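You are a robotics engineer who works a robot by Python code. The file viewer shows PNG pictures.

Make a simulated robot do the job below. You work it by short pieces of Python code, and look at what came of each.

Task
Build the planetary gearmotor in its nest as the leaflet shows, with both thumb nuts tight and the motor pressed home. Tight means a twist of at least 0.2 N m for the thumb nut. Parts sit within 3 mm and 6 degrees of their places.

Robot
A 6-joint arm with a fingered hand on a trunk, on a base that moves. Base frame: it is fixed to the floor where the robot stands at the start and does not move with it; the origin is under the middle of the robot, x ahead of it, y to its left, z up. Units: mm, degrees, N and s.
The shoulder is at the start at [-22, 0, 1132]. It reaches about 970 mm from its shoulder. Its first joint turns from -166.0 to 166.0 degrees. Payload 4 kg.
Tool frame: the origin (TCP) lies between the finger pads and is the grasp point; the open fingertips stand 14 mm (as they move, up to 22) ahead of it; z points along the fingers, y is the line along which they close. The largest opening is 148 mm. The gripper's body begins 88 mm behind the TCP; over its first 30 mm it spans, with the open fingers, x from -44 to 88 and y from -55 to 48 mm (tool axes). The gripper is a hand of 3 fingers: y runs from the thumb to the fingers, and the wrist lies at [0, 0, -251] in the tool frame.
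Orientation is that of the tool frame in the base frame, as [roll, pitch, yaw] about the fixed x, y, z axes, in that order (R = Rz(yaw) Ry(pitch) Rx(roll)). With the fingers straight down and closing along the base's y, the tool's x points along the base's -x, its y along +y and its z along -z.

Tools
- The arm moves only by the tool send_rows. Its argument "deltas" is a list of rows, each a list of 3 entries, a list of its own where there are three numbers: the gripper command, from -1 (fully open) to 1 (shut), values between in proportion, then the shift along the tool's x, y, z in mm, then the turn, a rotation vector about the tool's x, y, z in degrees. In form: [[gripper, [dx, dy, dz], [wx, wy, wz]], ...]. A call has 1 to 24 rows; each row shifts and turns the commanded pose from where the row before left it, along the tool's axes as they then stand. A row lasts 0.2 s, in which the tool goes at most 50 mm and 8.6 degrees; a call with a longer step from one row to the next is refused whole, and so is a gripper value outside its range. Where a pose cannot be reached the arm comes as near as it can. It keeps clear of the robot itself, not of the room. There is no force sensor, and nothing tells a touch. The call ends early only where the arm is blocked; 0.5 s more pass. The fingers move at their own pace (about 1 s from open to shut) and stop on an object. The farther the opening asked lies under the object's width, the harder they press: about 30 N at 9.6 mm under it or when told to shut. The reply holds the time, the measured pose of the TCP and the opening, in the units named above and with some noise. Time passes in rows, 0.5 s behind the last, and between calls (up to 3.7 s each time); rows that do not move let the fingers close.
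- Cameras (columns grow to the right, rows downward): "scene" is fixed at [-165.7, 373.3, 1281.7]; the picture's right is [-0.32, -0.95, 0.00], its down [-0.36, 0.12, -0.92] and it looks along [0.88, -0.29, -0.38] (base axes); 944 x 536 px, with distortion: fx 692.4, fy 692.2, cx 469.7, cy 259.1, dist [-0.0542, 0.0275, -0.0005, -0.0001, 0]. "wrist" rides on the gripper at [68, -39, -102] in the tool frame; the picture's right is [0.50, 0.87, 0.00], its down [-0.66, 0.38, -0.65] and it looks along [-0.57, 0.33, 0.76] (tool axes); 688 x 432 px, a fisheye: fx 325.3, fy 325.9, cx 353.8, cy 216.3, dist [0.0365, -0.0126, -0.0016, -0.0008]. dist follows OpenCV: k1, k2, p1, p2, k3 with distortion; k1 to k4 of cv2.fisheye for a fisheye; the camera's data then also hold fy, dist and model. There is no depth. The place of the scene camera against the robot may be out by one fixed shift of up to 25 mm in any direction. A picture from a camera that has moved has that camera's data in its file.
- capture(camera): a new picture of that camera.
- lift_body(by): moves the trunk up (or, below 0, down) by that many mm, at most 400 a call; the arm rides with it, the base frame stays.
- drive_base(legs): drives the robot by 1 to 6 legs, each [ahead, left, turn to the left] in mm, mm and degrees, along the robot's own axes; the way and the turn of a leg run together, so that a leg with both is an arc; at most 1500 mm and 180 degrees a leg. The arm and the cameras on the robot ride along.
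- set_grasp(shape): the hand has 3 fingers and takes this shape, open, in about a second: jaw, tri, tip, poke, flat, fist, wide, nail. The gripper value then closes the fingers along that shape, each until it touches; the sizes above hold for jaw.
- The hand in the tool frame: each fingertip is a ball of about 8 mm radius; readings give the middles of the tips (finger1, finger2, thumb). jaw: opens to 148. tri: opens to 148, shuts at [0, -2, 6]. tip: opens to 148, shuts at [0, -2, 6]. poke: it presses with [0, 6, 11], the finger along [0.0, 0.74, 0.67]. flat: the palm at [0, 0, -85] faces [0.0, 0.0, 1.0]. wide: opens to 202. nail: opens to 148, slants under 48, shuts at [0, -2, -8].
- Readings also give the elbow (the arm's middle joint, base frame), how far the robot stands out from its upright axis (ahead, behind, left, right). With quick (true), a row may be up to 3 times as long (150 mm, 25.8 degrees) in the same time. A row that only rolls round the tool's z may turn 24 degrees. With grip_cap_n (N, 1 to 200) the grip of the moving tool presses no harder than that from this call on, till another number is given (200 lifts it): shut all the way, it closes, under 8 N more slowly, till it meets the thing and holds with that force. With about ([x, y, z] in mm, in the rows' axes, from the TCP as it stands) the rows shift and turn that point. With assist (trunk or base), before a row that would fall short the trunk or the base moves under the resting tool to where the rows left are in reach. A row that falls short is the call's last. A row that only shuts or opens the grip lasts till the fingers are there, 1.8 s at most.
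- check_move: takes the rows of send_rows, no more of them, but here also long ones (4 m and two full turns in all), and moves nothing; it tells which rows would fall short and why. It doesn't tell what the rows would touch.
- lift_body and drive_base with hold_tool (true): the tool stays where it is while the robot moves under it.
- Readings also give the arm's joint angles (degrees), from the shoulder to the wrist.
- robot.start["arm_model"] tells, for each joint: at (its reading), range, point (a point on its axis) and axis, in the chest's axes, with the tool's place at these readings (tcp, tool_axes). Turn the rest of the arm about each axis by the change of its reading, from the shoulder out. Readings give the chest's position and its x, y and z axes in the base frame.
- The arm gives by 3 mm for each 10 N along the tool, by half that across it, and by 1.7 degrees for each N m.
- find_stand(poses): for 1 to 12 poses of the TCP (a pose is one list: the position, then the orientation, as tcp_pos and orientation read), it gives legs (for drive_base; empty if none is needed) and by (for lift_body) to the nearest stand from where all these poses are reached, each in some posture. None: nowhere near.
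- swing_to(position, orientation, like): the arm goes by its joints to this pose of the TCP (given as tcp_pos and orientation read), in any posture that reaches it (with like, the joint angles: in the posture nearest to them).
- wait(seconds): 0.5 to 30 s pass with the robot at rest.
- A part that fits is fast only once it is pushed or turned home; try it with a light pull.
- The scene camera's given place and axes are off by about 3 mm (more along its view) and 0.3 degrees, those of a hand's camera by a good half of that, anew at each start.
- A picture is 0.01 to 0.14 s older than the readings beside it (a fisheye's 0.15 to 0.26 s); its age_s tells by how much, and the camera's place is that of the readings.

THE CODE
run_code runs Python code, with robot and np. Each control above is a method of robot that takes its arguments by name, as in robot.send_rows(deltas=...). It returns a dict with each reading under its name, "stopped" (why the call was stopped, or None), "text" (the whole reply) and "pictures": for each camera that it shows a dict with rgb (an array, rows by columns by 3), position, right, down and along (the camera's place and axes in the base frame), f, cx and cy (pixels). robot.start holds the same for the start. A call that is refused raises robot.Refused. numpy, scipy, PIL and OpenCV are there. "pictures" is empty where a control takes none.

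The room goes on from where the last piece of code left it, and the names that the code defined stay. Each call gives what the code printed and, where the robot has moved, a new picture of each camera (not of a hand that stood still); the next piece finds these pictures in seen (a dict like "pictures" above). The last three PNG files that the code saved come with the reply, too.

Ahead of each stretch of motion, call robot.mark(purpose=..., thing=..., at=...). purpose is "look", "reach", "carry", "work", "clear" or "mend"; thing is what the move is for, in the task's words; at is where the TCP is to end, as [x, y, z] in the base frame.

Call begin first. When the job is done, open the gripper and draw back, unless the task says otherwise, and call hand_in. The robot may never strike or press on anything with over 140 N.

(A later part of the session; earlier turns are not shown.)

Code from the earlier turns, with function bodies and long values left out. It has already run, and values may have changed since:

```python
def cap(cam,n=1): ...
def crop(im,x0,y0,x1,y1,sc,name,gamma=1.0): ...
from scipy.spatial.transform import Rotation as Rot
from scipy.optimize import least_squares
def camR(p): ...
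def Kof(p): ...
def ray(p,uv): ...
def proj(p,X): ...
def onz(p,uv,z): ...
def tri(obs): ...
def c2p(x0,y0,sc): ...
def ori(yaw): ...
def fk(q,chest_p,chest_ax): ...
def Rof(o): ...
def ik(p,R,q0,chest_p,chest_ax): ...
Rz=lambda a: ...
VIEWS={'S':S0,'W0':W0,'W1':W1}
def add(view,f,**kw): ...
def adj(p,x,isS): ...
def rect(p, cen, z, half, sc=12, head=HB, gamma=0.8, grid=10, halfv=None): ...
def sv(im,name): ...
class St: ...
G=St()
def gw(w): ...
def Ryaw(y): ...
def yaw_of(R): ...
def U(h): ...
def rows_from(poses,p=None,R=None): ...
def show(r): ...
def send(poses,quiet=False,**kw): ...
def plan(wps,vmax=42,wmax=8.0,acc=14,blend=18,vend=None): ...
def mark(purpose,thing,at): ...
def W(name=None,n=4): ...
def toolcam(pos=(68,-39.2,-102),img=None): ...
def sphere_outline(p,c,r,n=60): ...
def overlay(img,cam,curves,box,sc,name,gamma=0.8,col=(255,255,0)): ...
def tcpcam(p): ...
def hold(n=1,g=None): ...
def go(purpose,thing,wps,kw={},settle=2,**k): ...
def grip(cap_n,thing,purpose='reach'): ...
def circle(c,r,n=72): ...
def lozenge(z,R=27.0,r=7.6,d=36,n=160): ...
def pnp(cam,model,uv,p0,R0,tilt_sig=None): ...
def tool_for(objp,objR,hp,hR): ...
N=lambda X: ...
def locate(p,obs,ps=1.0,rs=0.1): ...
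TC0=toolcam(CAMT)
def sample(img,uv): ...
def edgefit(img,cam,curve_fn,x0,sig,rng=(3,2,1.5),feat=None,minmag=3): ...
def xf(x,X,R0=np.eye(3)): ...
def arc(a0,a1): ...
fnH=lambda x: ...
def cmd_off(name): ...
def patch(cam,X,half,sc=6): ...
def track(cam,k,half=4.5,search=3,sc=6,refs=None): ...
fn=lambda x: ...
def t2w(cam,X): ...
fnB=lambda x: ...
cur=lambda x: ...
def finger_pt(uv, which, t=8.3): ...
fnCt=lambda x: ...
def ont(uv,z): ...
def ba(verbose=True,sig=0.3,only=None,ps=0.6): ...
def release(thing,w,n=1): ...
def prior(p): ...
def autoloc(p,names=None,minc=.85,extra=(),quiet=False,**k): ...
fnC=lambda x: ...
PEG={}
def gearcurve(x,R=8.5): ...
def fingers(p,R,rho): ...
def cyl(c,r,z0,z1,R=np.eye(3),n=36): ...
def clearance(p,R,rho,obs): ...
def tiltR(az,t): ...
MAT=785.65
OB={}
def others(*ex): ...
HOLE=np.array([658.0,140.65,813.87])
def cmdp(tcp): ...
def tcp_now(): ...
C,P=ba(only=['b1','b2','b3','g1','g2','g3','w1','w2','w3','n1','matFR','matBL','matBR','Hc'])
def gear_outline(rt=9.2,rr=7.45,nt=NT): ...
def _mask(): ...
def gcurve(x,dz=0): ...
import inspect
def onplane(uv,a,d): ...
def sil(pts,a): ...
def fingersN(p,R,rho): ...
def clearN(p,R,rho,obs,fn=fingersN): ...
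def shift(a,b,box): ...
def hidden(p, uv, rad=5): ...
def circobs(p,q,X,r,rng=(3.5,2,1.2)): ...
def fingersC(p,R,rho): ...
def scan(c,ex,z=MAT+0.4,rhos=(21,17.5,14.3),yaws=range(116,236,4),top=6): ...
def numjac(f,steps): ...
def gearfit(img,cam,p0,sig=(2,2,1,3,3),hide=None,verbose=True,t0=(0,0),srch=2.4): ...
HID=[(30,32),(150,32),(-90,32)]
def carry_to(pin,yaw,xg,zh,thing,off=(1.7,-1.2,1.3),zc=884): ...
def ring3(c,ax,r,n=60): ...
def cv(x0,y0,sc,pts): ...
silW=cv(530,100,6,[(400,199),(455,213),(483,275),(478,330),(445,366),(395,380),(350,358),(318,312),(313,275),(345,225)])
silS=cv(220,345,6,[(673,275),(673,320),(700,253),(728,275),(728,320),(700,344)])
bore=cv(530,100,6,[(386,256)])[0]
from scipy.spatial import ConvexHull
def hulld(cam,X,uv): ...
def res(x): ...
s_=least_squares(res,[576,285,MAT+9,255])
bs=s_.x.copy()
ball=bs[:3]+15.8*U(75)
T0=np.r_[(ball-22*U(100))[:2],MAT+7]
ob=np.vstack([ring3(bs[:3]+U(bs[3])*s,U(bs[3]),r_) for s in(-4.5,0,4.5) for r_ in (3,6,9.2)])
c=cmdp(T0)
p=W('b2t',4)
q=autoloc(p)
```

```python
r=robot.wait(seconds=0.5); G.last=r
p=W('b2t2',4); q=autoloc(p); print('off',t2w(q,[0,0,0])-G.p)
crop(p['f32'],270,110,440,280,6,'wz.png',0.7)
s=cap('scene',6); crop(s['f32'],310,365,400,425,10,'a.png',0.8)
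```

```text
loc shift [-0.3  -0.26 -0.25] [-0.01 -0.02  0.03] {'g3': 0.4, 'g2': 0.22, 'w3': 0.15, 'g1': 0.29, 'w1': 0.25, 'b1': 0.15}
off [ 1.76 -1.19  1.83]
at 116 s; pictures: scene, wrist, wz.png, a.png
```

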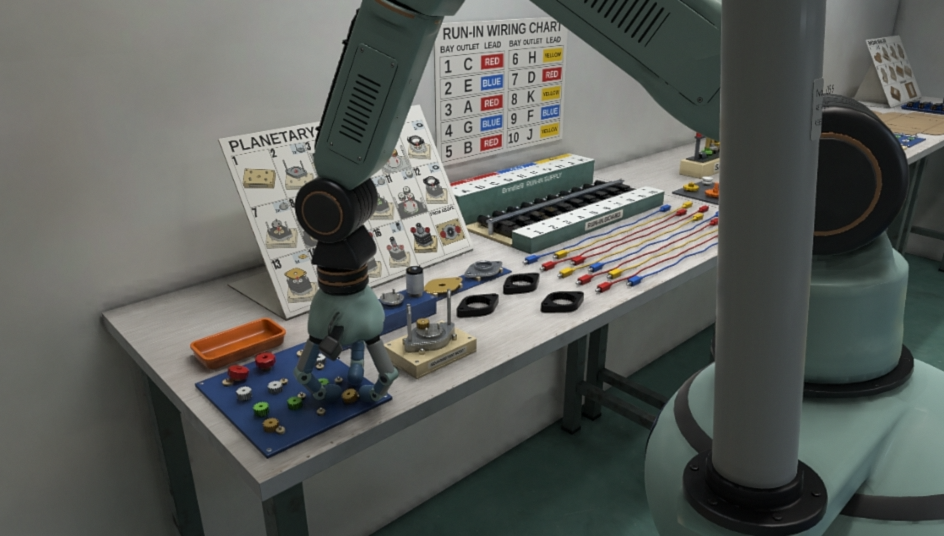

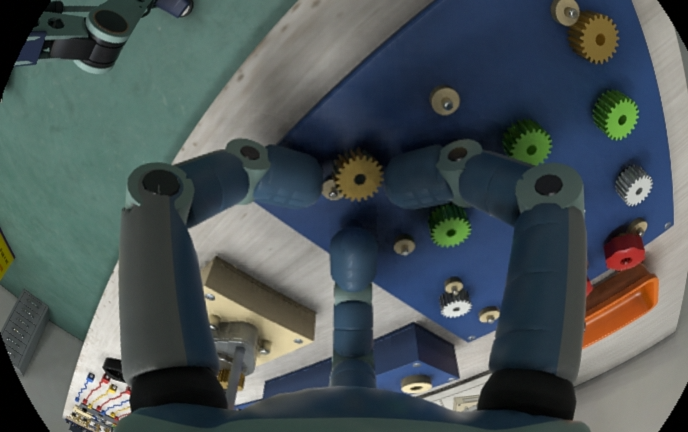

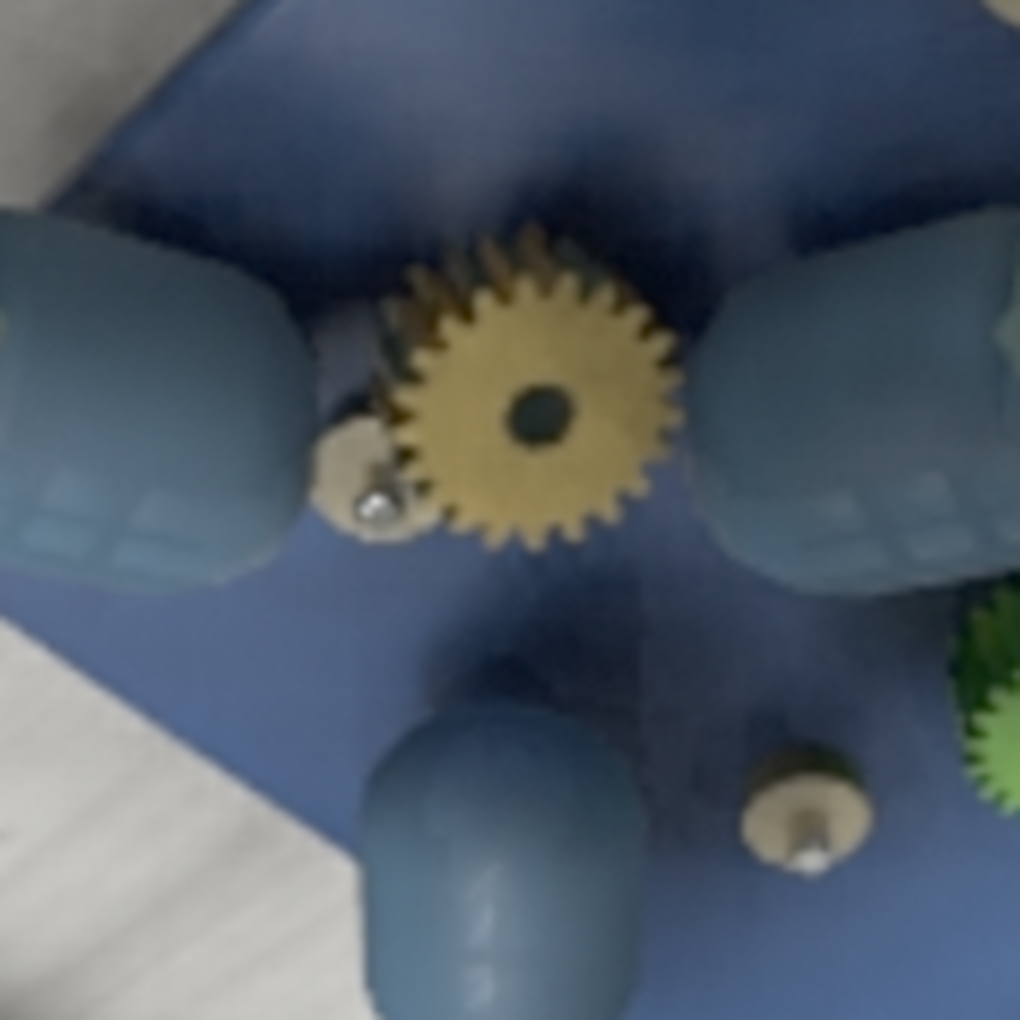

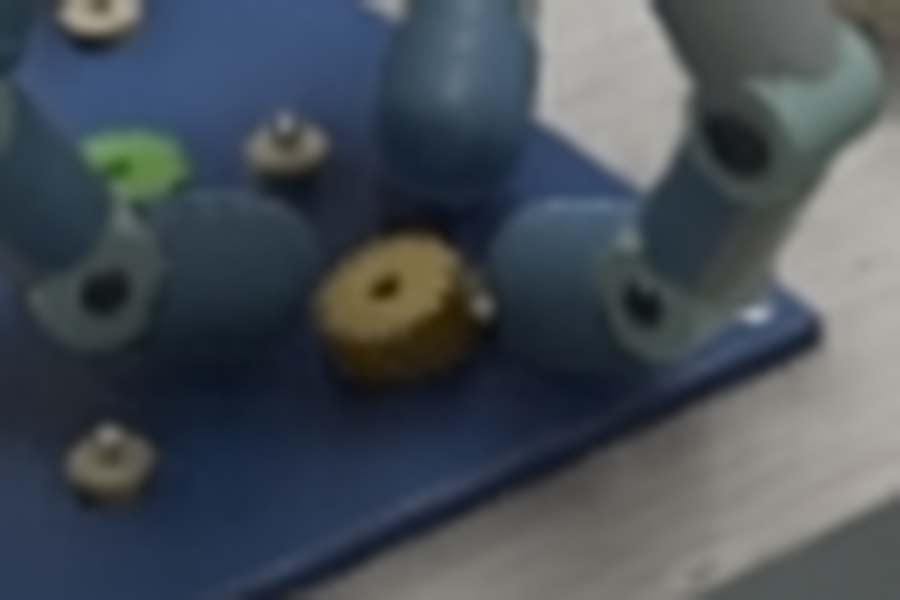

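```python
def lean(x):
    n=Rot.from_rotvec(np.radians([x[3],x[4],0])).as_matrix()[:,2]; return n,round(float(np.degrees(np.arccos(n[2]))),1),round(float(np.degrees(np.arctan2(n[1],n[0]))%360))
g0=np.array(onz(q,np.array([[359.6,178.8]]),796.5)).ravel()
for t0 in ((-16,-8),(-20,0)):
    x=gearfit(p['f32'],q,g0,sig=(2,2,.7,30,30),t0=t0); n,tl,az=lean(x); bc=x[:3]-9.3*n; print(tl,az,bc,bc-PEG['pb3'])
T=t2w(q,[0,0,0]); print(T, G.R.T@(x[:3]-T))
for a in (90,105,120,135):
    for d in (17,20):
        c=PEG['pb3']+d*U(a); print(a,d,c[:2],scan(c,[],rhos=(21,17,14.3),yaws=range(112,190,3),top=3))
```

```text
gear [571.14 270.82 795.28 -14.54  -2.21  11.22] rms 0.258
14.7 99 [571.49 268.48 786.29] [-4.51 10.99 -6.61]
  gear [571.14 270.82 795.29 -14.55  -2.2   11.22] rms 0.258
14.7 99 [571.49 268.48 786.29] [-4.51 10.99 -6.61]
[580.62 265.26 792.88] [10.35 -3.69 -2.41]
90 17 [576.   274.49] [((2.6, 'pb3'), 124), ((2.6, 'g2'), 121), ((2.4, 'g2'), 115)]
90 20 [576.   277.49] [((2.9, 'g2'), 130), ((2.1, 'pg3'), 133), ((1.7, 'g2'), 127)]
105 17 [571.6  273.91] [((1.8, 'pb2'), 130), ((1.7, 'pb3'), 127), ((1.0, 'pb3'), 124)]
105 20 [570.83 276.81] [((2.7, 'pb3'), 124), ((2.4, 'pb2'), 127), ((2.0, 'pb3'), 121)]
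120 17 [567.5  272.21] [((0.4, 'g3'), 163), ((0.3, 'pg3'), 160), ((-0.3, 'pg3'), 157)]
120 20 [566.   274.81] [((0.2, 'pb2'), 157), ((0.2, 'g3'), 160), ((-0.7, 'pb3'), 124)]
135 17 [563.98 269.51] [((3.0, 'pb3'), 163), ((2.4, 'pb3'), 160), ((1.8, 'g3'), 166)]
135 20 [561.86 271.63] [((4.1, 'g3'), 160), ((3.4, 'pb3'), 157), ((2.7, 'pb3'), 154)]
at 116 s; pictures: none, as the robot has not moved
```

```python
OFFM=np.array([1.6,-1.0,1.8])
tg=PEG['pb3']+15.5*U(106); c=cmdp(np.r_[tg[:2],MAT+1.2])
go('mend','brown planet',[dict(p=c+[0,0,6],yaw=128,v=6,b=3),dict(p=c,yaw=128,v=4)],settle=1)
grip(5,'brown planet','mend')
p0=G.p.copy(); d=U(102)
mark('mend','brown planet',p0+d*3.5)
send([(p0+[0,0,.7]+d*1,G.R,1.0),(p0+[0,0,1.2]+d*4,G.R,1.0),(p0+[0,0,1.2]+d*6,G.R,1.0),(p0+[0,0,1.2]+d*6,G.R,1.0)])
send([(G.p,G.R,gw(26)),(p0+[0,0,1.2]+d*3.5,G.R,gw(26)),(p0+d*3.5+[0,0,1.2],G.R,gw(26)),(p0+d*3.5+[0,0,1.2],G.R,gw(26))],grip_cap_n=200)
p=W('b2f2',4); q=autoloc(p); print('off',t2w(q,[0,0,0])-G.p)
crop(p['f32'],270,130,440,290,6,'wz.png',0.7)
```

```text
t 117.2 tcp [569.4 272.7 785.8] cmd [570.13 273.39 785.05] err [-0.73 -0.69  0.75] rot err [-0.1 -0.2  0.3] yaw 128.0 w 27.3 stopped None
   tips [[18.9, 11.2, -7.1], [-18.9, 11.1, -7.6], [0.8, -22.1, -8.4]] q [-24.7, 43.8, 0.0, 107.3, -8.4, 22.7, 18.7]
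t 118.3 tcp [569.3 272.7 785.7] cmd [570.13 273.39 785.05] err [-0.83 -0.69  0.65] rot err [-0.1 -0.2  0.3] yaw 128.0 w 13.0 stopped None
   tips [[11.4, 6.9, -7.8], [-12.7, 7.0, -8.1], [-0.7, -15.0, -9.0]] q [-24.7, 43.8, 0.0, 107.3, -8.4, 22.6, 18.7]
t 119.3 tcp [568.7 277.5 788. ] cmd [568.88 279.26 786.25] err [-0.18 -1.76  1.75] rot err [-0.08 -0.06  0.4 ] yaw 128.0 w 13.7 stopped None
   tips [[12.1, 7.0, -9.0], [-12.7, 7.0, -8.1], [-0.7, -15.0, -9.0]] q [-25.3, 43.8, 0.0, 106.8, -8.4, 23.2, 19.3]
t 120.9 tcp [569.8 275.5 786.4] cmd [569.4  276.81 786.25] err [ 0.4  -1.31  0.15] rot err [-0.08 -0.06  0.3 ] yaw 128.0 w 25.4 stopped None
   tips [[18.0, 10.0, -8.7], [-18.1, 9.9, -8.3], [0.0, -21.3, -7.9]] q [-25.0, 43.7, 0.0, 107.1, -8.4, 23.0, 18.9]
  loc shift [-0.23 -0.73 -0.11] [ 0.03 -0.05 -0.08] {'matFR': 0.13, 'g3': 0.05, 'w3': 0.12, 'g1': 0.31, 'w1': 0.23, 'b1': 0.11}
off [ 1.92 -1.71  2.08]
at 121 s; pictures: scene, wrist, wz.png
```

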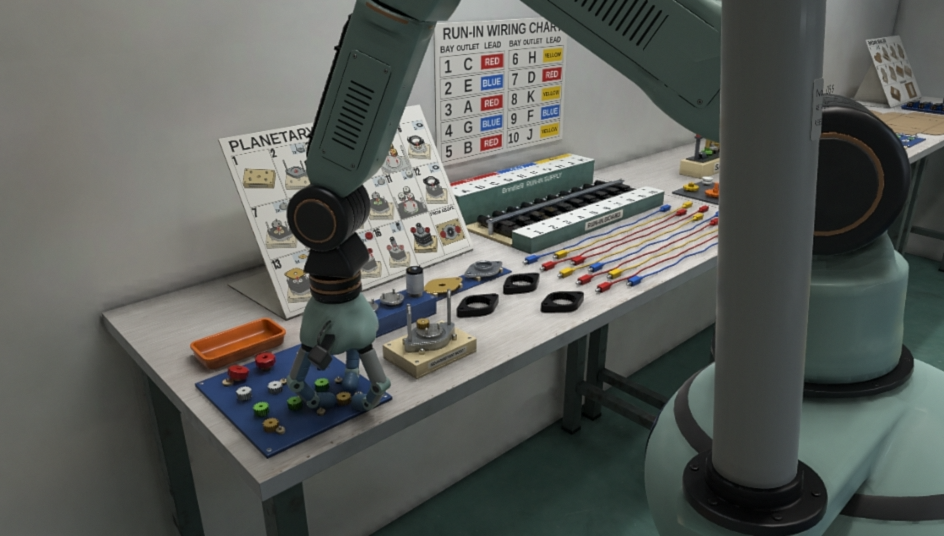

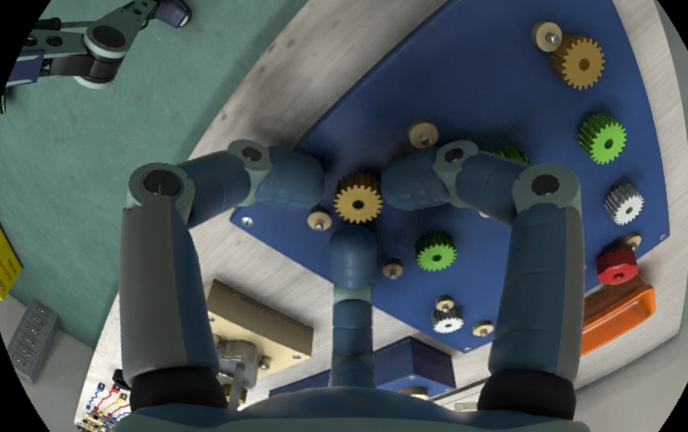

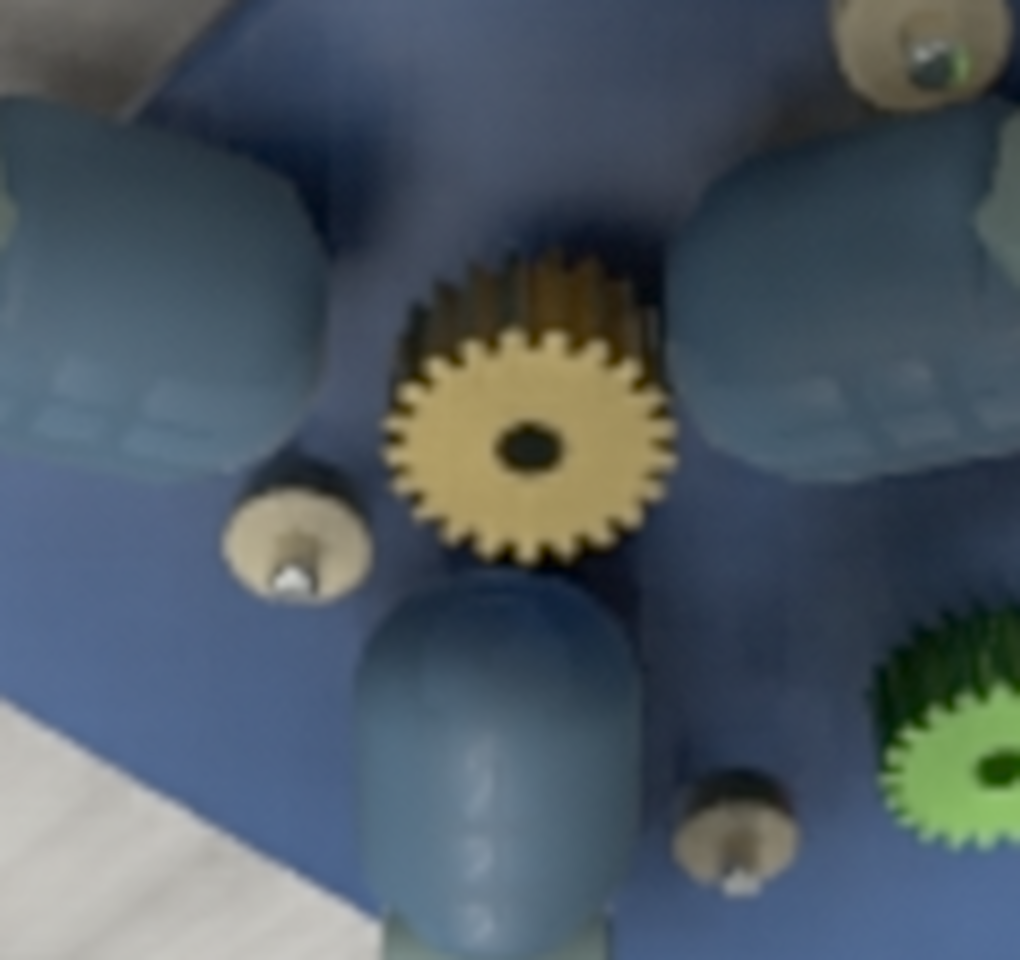

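```python
x=gearfit(p['f32'],q,np.array(onz(q,np.array([[357.7,204.3]]),794.8)).ravel(),sig=(2,2,.2,3,3))
T=t2w(q,[0,0,0]); d=x[:3]-T-G.R@[0,-.7,0]; print(G.R.T@d)
print([clearN(np.r_[x[:2],MAT+.4],G.R,rho,OB,fingersC) for rho in (21,17,14.3)])
c=np.r_[G.p[:2]+d[:2],MAT+.4-1.9-.8]
go('mend','brown planet',[dict(p=c+[0,0,1.5],v=3,b=1),dict(p=c,v=2)],settle=1)
grip(5,'brown planet','mend')
p=W('t1',4); q=autoloc(p,quiet=True); print('z-MAT',t2w(q,[0,0,0])[2]-MAT)
pp=G.p-[0,0,2.5]; mark('mend','brown planet',pp)
send([(pp,G.R,1.0)]*3)
p=W('t2',4); q=autoloc(p,quiet=True); print('z-MAT',t2w(q,[0,0,0])[2]-MAT)
xg=gearfit(p['f32'],TC0,np.array([0,0,-8.8]),sig=(2,2,.5,10,10),hide=HID)
crop(p['f32'],270,130,440,290,6,'wz.png',0.7)
```

```text
gear [570.16 277.29 794.71   0.31   0.7   11.72] rms 0.143
[ 2.44  1.13 -6.38]
[(1.4, 'pb2'), (2.1, 'pb2'), (2.5, 'pb2')]
t 121.6 tcp [569.8 278.2 785.6] cmd [568.79 279.43 783.35] err [ 1.01 -1.23  2.25] rot err [-0.1 -0.2  0.4] yaw 128.0 w 25.9 stopped None
   tips [[18.0, 10.0, -8.7], [-18.1, 9.9, -8.3], [0.0, -21.3, -7.9]] q [-25.2, 44.1, 0.0, 106.6, -8.5, 23.0, 19.2]
t 122.3 tcp [569.7 278.3 785.8] cmd [568.79 279.43 783.35] err [ 0.91 -1.13  2.45] rot err [-0.22 -0.05  0.4 ] yaw 128.0 w 13.8 stopped None
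   tips [[12.6, 8.5, -7.9], [-13.1, 7.0, -8.4], [0.9, -13.6, -8.0]] q [-25.2, 44.1, 0.0, 106.6, -8.4, 23.0, 19.2]
z-MAT 0.7371920252643349
t 123.1 tcp [569.4 278.4 784.8] cmd [568.79 279.43 780.85] err [ 0.61 -1.03  3.95] rot err [-0.22 -0.05  0.4 ] yaw 128.0 w 15.4 stopped None
   tips [[12.2, 7.3, -9.5], [-12.3, 6.4, -9.5], [-0.2, -15.2, -9.3]] q [-25.2, 44.3, 0.0, 106.5, -8.4, 22.9, 19.2]
z-MAT -0.3695218015915316
  gear [-0.4  -0.39 -8.71  0.36 -0.32 13.73] rms 0.18
at 123 s; pictures: scene, wrist, wz.png
```

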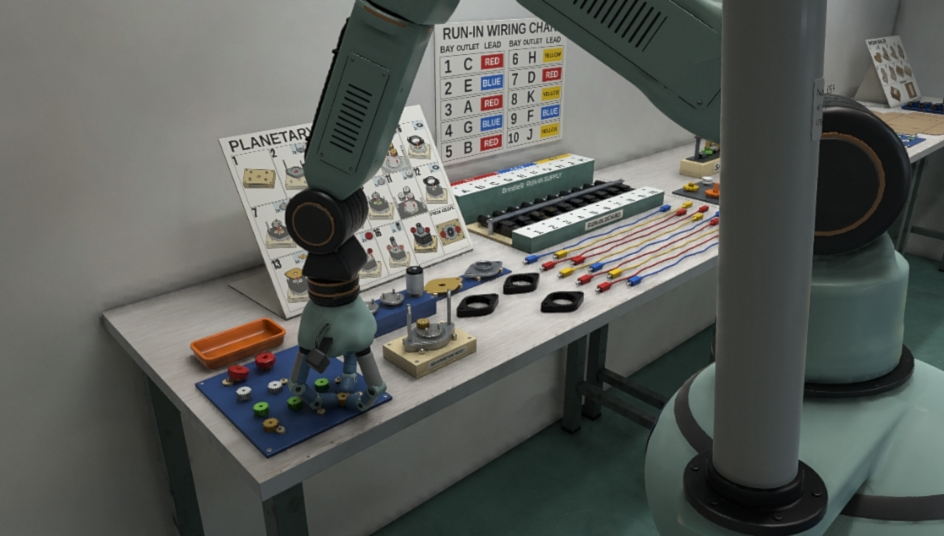

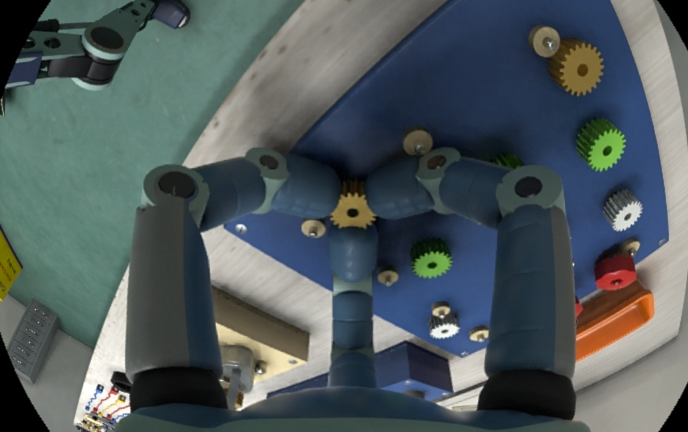

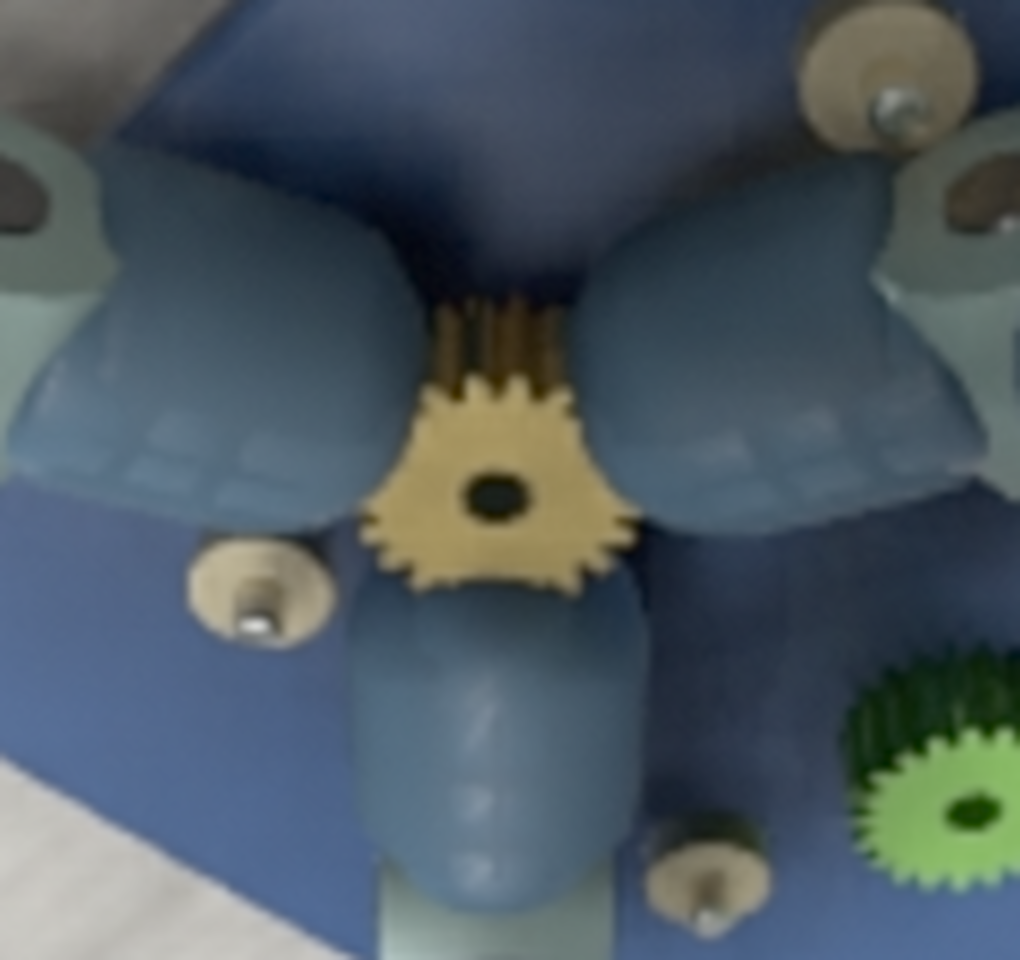

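```python
mark('carry','brown planet',G.p+[0,0,12]); pp=G.p.copy()
send([(pp+[0,0,4],G.R,1.0),(pp+[0,0,12],G.R,1.0),(pp+[0,0,12],G.R,1.0)])
p=W('t3',6); xg=gearfit(p['f32'],TC0,np.array([0,0,-8.5]),sig=(2,2,.5,10,10),hide=HID)
r=robot.wait(seconds=1.0); G.last=r; show(r)
p=W('t4',6); xg=gearfit(p['f32'],TC0,np.array([0,0,-8.5]),sig=(2,2,.5,10,10),hide=HID)
ims=[overlay(VIEWS[v]['f32'],TC0,[],(300,160,410,260),5,None) for v in ('nl','h1b','b2l','t2','t3','t4')]
sv(np.vstack([np.hstack(ims[:3]),np.hstack(ims[3:])]),'cmp.png')
```

```text
t 124.0 tcp [568.  277.3 794.2] cmd [568.79 279.43 792.85] err [-0.79 -2.13  1.35] rot err [-0.22 -0.05  0.4 ] yaw 128.0 w 15.1 stopped None
   tips [[13.3, 6.9, -8.7], [-12.3, 6.4, -9.5], [-0.2, -15.2, -9.3]] q [-25.3, 42.9, 0.0, 107.1, -8.2, 23.8, 19.0]
  gear [-0.16 -0.5  -8.55  1.57 -1.9  13.96] rms 0.185
t 125.0 tcp [568.2 277.4 794.3] cmd [568.79 279.43 792.85] err [-0.59 -2.03  1.45] rot err [-0.22 -0.05  0.4 ] yaw 128.0 w 15.4 stopped None
   tips [[13.0, 6.0, -8.8], [-12.3, 6.4, -9.5], [-0.2, -15.2, -9.3]] q [-25.3, 42.9, 0.0, 107.1, -8.2, 23.8, 19.0]
  gear [-0.27 -0.47 -8.42  1.23 -1.71 13.69] rms 0.187
at 125 s; pictures: scene, wrist, cmp.png
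```

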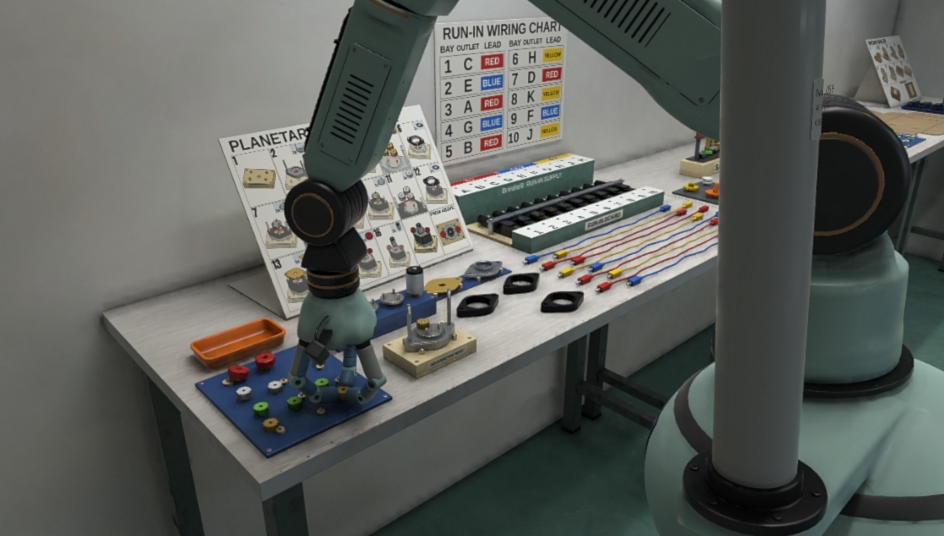

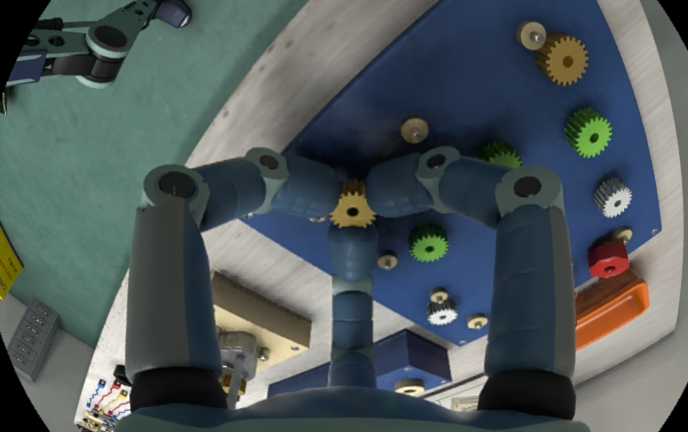

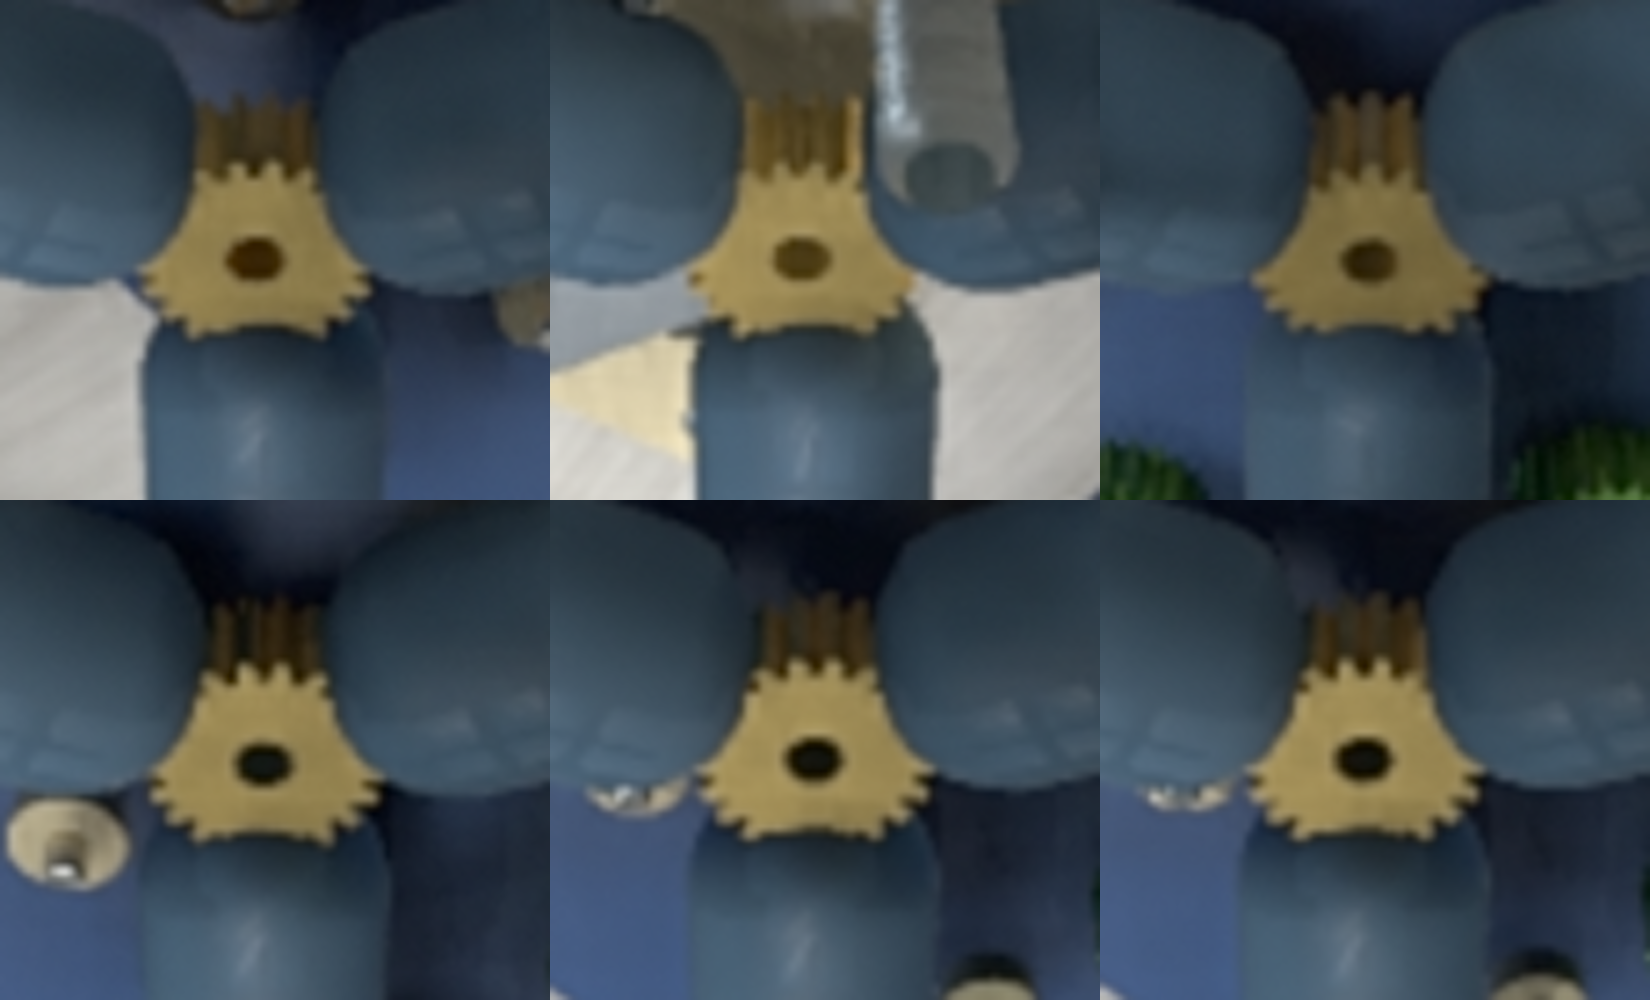

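```python
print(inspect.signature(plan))
def carry_to(pin,yaw,xg,zh,thing,off=(1.5,-1.1,1.5),zc=883):
    R=Ryaw(yaw); T=np.r_[pin[:2],zh]-R@np.r_[xg[:2],0]; c=T-np.array(off)
    d=c[:2]-G.p[:2]; d/=np.linalg.norm(d)
    return go('carry',thing,[dict(p=np.r_[G.p[:2]+d*20,zc-2],v=20,b=22),dict(p=np.r_[c[:2],zc],yaw=yaw,v=22,b=10),dict(p=c,yaw=yaw,v=13)],settle=3,acc=5)
carry_to(np.r_[HOLE[:2],0]+13.2*U(145.9)+[.3,.3,0],176,xg,847,'brown planet')
p=W('h2',6); crop(p['f32'],290,100,440,260,7,'wz.png',0.8)
```

```text
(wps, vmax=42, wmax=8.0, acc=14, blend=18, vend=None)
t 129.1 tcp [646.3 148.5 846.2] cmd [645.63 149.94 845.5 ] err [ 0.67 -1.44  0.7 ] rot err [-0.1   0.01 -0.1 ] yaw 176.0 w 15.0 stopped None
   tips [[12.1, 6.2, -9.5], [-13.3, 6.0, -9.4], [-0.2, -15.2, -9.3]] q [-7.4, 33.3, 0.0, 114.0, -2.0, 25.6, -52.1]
at 129 s; pictures: scene, wrist, wz.png
```

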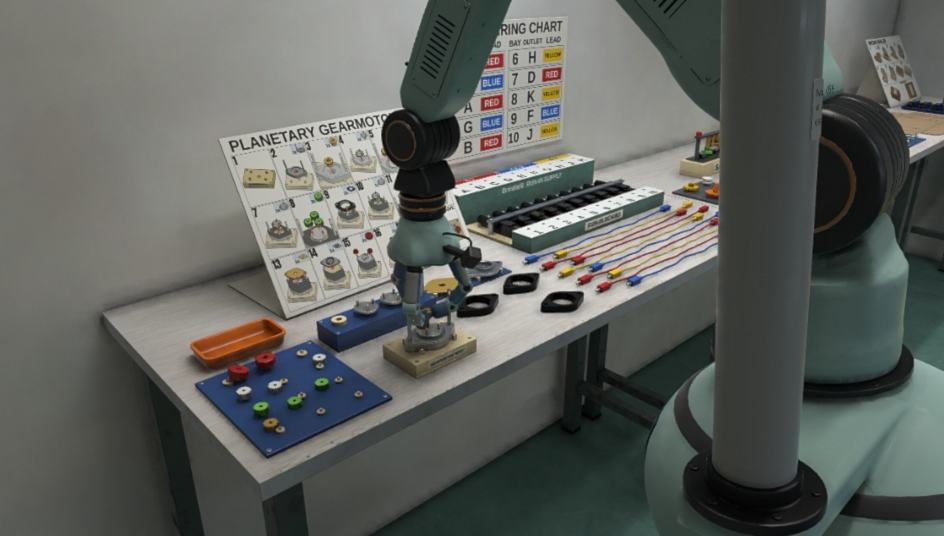

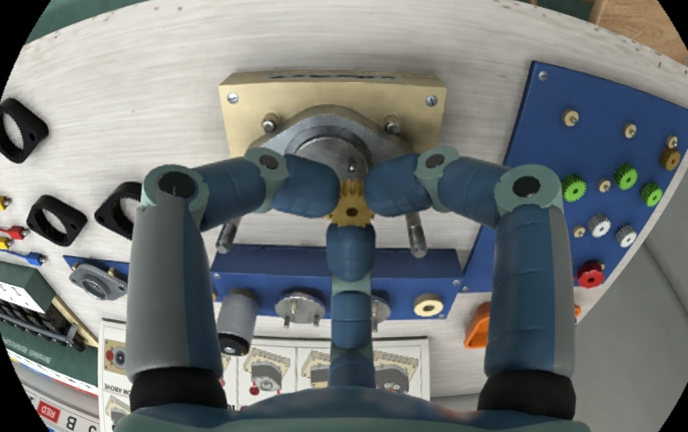

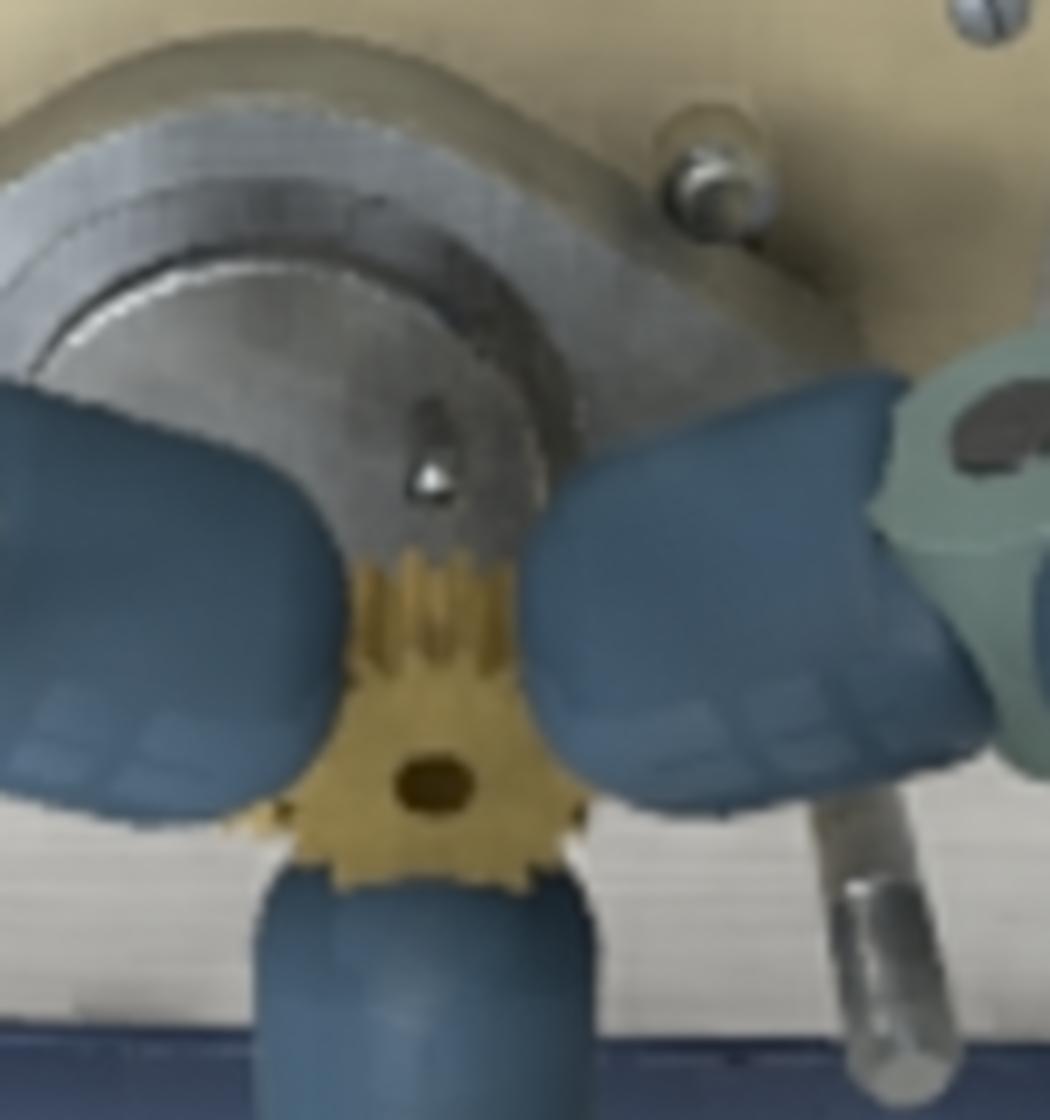

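```python
OFFM=np.array([1.5,-1.1,1.5])
q=autoloc(p); print('off',t2w(q,[0,0,0])-G.p)
xg=gearfit(p['f32'],TC0,np.array([0,0,-8.4]),sig=(2,2,.3,10,10),hide=HID)
def ontop(cam,uv,z): return np.array(onz(cam,np.array([uv],float),z)).ravel()
def bottom_w(q,xg):
    n=Rot.from_rotvec(np.radians([xg[3],xg[4],0])).as_matrix()[:,2]; return t2w(q,xg[:3]+n*9.2)
print('planet top',t2w(q,xg[:3]),'bottom',bottom_w(q,xg))
dome=cv(290,100,7,[(431.5,482)])[0]; base=cv(290,100,7,[(430,398)])[0]
print('dome',ontop(q,dome,828.3),'base',ontop(q,base,820.8)+1.75*U(26))
# disc fit
fn=lambda x:[(circle((x[0],x[1],x[2]),x[3],90),np.abs((np.arange(90)*4-206+180)%360-180)<62)]
print(edgefit(p['f32'],q,fn,[*HOLE[:2],820.8,18.2],np.array([1,1,.1,.2]),rng=(1.5,1.2)))
pinw=ontop(q,dome,828.3)
overlay(p['f32'],q,[circle((*pinw[:2],820.8),1.75,16),sphere_outline(q,pinw,1.75,16),circle((*HOLE[:2],820.8),18.2,90),circle((*HOLE[:2],815.2),21.5,90)],(300,115,385,185),12,'wz.png')
pc=VIEWS['h1c']; qc=autoloc(pc); xx=gearfit(pc['f32'],qc,np.array([670,146.8,830.]),sig=(2,2,.3,3,3)); print('pin146 from h1c',ontop(qc,cv(270,90,6,[(310,243)])[0],828.3))
```

```text
loc shift [ 0.82  0.89 -0.14] [-0.03  0.03  0.01] {'nsFR': 0.13, 'nsFL': 0.0, 'bsFL': 0.11, 'bsFR': 0.28, 'matFR': 0.07, 'g3': 0.49, 'g2': 0.16, 'w2': 0.08, 'g1': 0.2, 'w1': 0.34}
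off [2.57 0.09 1.64]
  gear [-0.32 -0.77 -8.47  1.53 -1.46 14.75] rms 0.231
planet top [648.45 149.23 855.61] bottom [648.7  148.98 846.42]
dome [647.1  148.29 828.3 ] base [647.22 148.19 820.8 ]
(array([657.6 , 141.2 , 820.79,  18.07]), 0.38, 26)
  loc shift [-0.48  0.42  0.3 ] [0.02 0.01 0.01] {'bsFL': 0.17, 'bsFR': 0.08, 'w3': 0.11}
  gear [670.07 147.67 830.03   4.51  -7.27   2.  ] rms 0.376
pin146 from h1c [647.29 148.61 828.3 ]
at 129 s; pictures: wz.png
```

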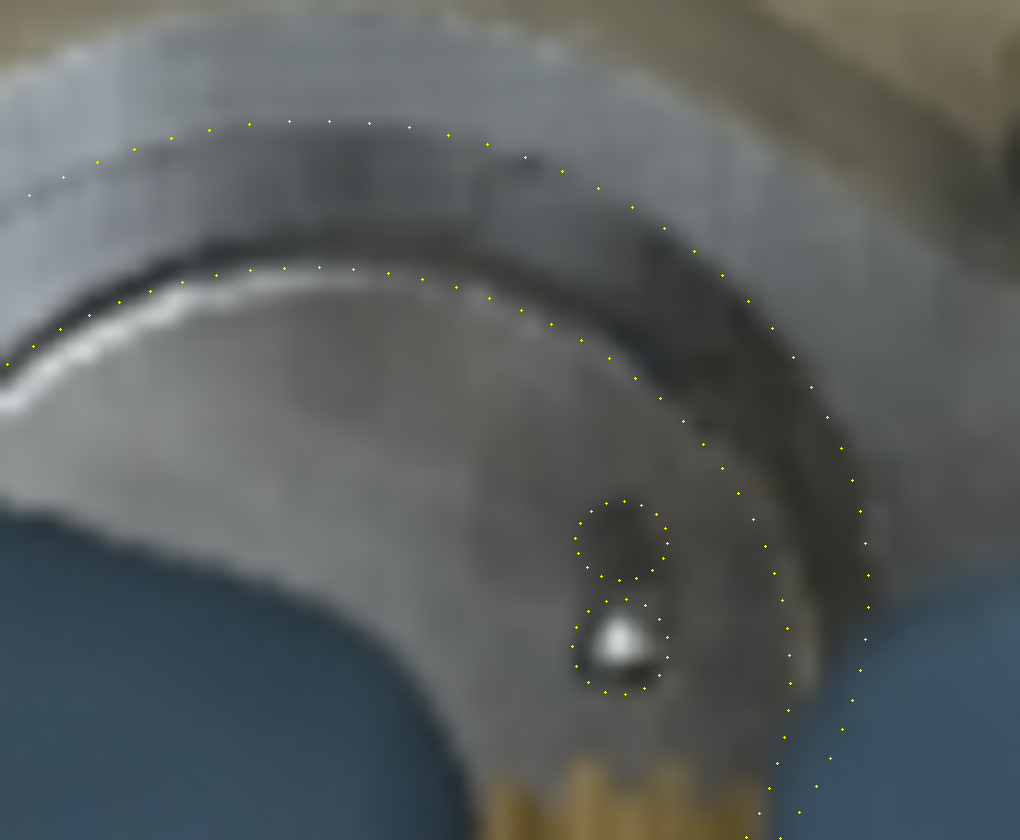

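```python
for i in range(2):
    r=robot.wait(seconds=0.5); G.last=r; print(np.array(r['tcp_pos'])-G.p, r['width'], r['chest position'], r['joint angles'])
    p=W('h2_%d'%i,6); q=autoloc(p,quiet=True); print('off',t2w(q,[0,0,0])-G.p)
xg=gearfit(p['f32'],TC0,np.array([0,0,-8.4]),sig=(2,2,.3,10,10),hide=HID)
print('planet top',t2w(q,xg[:3]),'bottom',bottom_w(q,xg))
```

```text
[ 0.67 -1.44  0.8 ] 15.0 [234.6, -106.0, 1135.5] [-7.4, 33.3, 0.0, 114.0, -2.0, 25.6, -52.1]
off [ 2.49 -0.01  1.66]
[ 0.67 -1.44  0.8 ] 14.4 [234.6, -106.0, 1135.5] [-7.4, 33.3, 0.0, 114.0, -2.0, 25.6, -52.1]
off [ 2.49 -0.01  1.65]
  gear [-0.32 -0.86 -8.44  0.76 -1.45 15.14] rms 0.247
planet top [648.36 149.04 855.6 ] bottom [648.61 148.92 846.4 ]
at 130 s; pictures: scene, wrist
```

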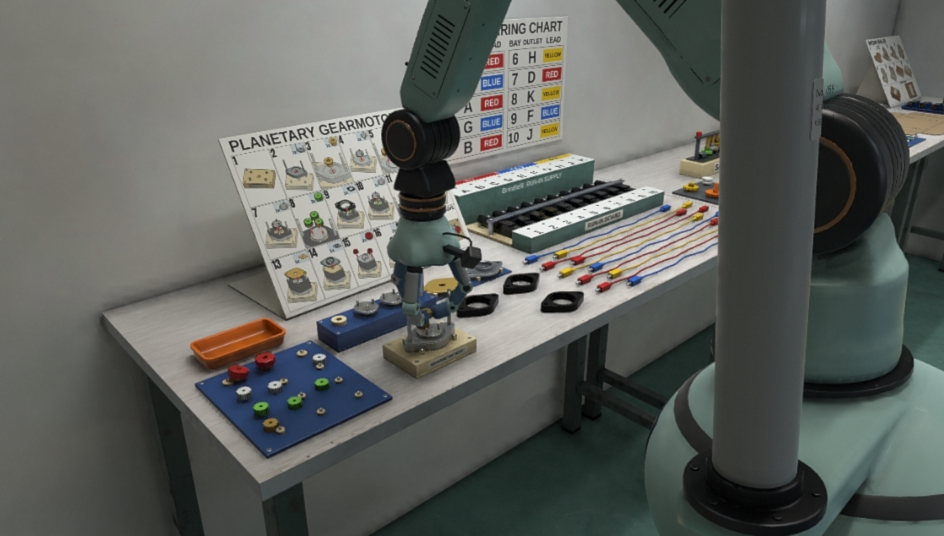

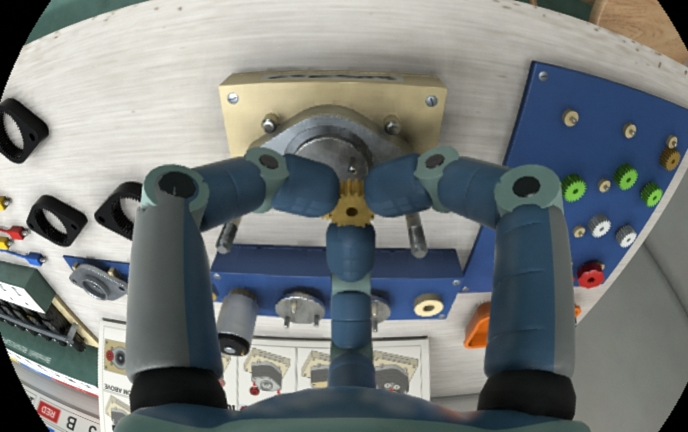

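```python
pinw=np.array([647.15,148.3,828.3])
def bore_err(name,pinw,z0=-8.4):
    p=W(name,5); q=autoloc(p,quiet=True); xg=gearfit(p['f32'],TC0,np.array([0,-.3,z0]),sig=(2,2,.3,10,10),hide=HID)
    t=t2w(q,xg[:3]); b=bottom_w(q,xg); m=(t+b)/2
    print('off',(t2w(q,[0,0,0])-G.p).round(2),'n',len(q.get('obs',[])),'bottom z',round(b[2],2),'pin-bore',(pinw[:2]-m[:2]).round(2))
    return p,q,xg,pinw[:2]-m[:2],b[2]
go('carry','brown planet',[dict(p=G.p+[-1.35,-.7,-15],v=6)],settle=2,acc=5)
p,q,xg,e,zb=bore_err('h2b',pinw); crop(p['f32'],290,110,440,270,6,'wz.png',0.8)
```

```text
t 131.4 tcp [645.4 147.6 830.9] cmd [644.28 149.24 830.5 ] err [ 1.12 -1.64  0.4 ] rot err [-0.1   0.01 -0.1 ] yaw 176.0 w 14.9 stopped None
   tips [[11.9, 5.7, -10.2], [-13.3, 6.0, -9.4], [0.0, -14.7, -9.0]] q [-7.4, 35.1, 0.0, 114.1, -2.2, 23.6, -51.9]
  gear [-0.59 -0.98 -8.47 -3.06  0.2  15.48] rms 0.264
off [ 2.35 -0.02  2.02] n 9 bottom z 831.8 pin-bore [ 0.   -0.14]
at 131 s; pictures: scene, wrist, wz.png
```

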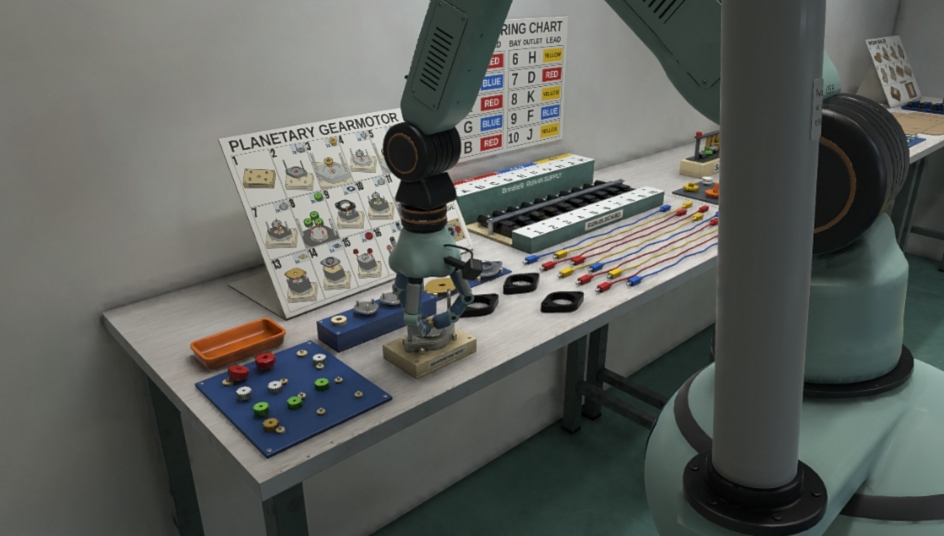

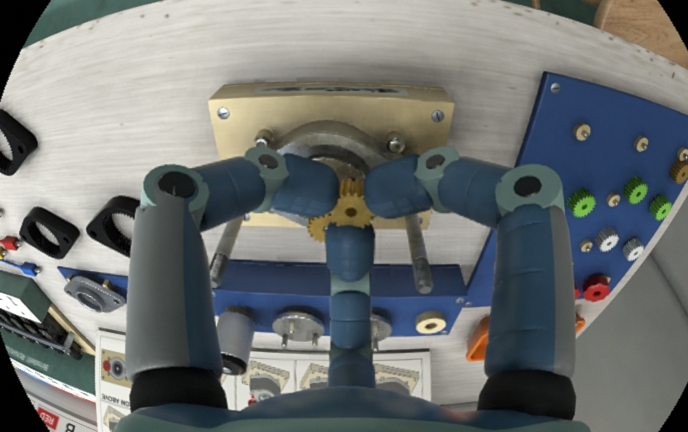

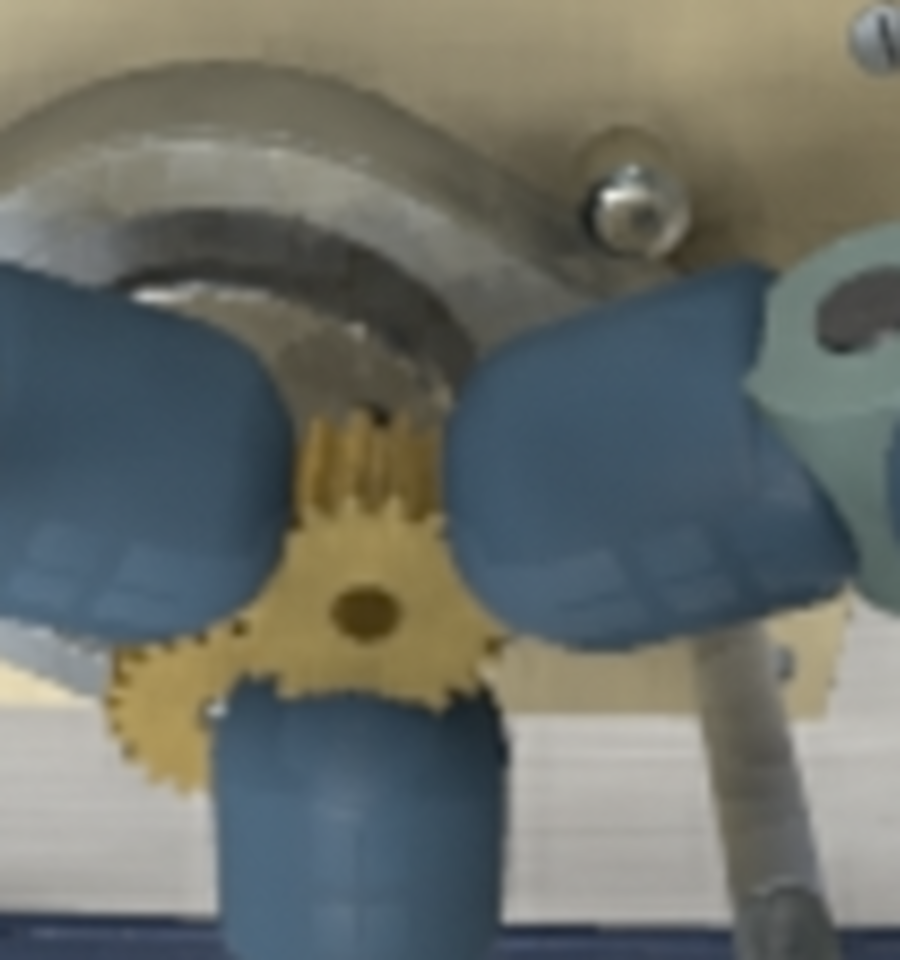

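```python
def set_down(thing,dz,e=(0,0),w=20,up=20):
    p0=G.p.copy(); pp=p0+np.r_[e,-dz]
    mark('carry',thing,pp); n=max(2,int(np.ceil(dz/2)))
    send([(p0+np.r_[np.array(e)*min(1,2*(i+1)/n),-dz*(i+1)/n],G.R,1.0) for i in range(n)]+[(pp,G.R,1.0)],quiet=True)
    pa=W('pre',2); print('w',G.last['width'])
    mark('clear',thing,pp+[0,0,up])
    send([(pp,G.R,gw(w)),(pp+[0,0,.3],G.R,gw(w))]+[(pp+[0,0,up*f],G.R,gw(w+4*(f>.3))) for f in (.12,.45,.8,1,1,1)],grip_cap_n=200)
    return pa
pa=set_down('brown planet',4.6,e=(0,-.1))
crop(pa['f32'],290,130,440,270,4,'a.png',0.8)
p=W('h2c',6); crop(p['f32'],270,100,440,260,6,'wz.png',0.8)
```

```text
w 14.9
t 134.7 tcp [643.4 149.8 846.8] cmd [644.28 149.14 845.9 ] err [-0.88  0.66  0.9 ] rot err [-0.1   0.01 -0.1 ] yaw 176.0 w 23.2 stopped None
   tips [[17.0, 9.9, -7.8], [-16.9, 10.3, -7.7], [0.1, -19.2, -8.2]] q [-7.5, 33.0, 0.0, 114.3, -2.0, 25.5, -51.9]
at 135 s; pictures: scene, wrist, a.png, wz.png
```

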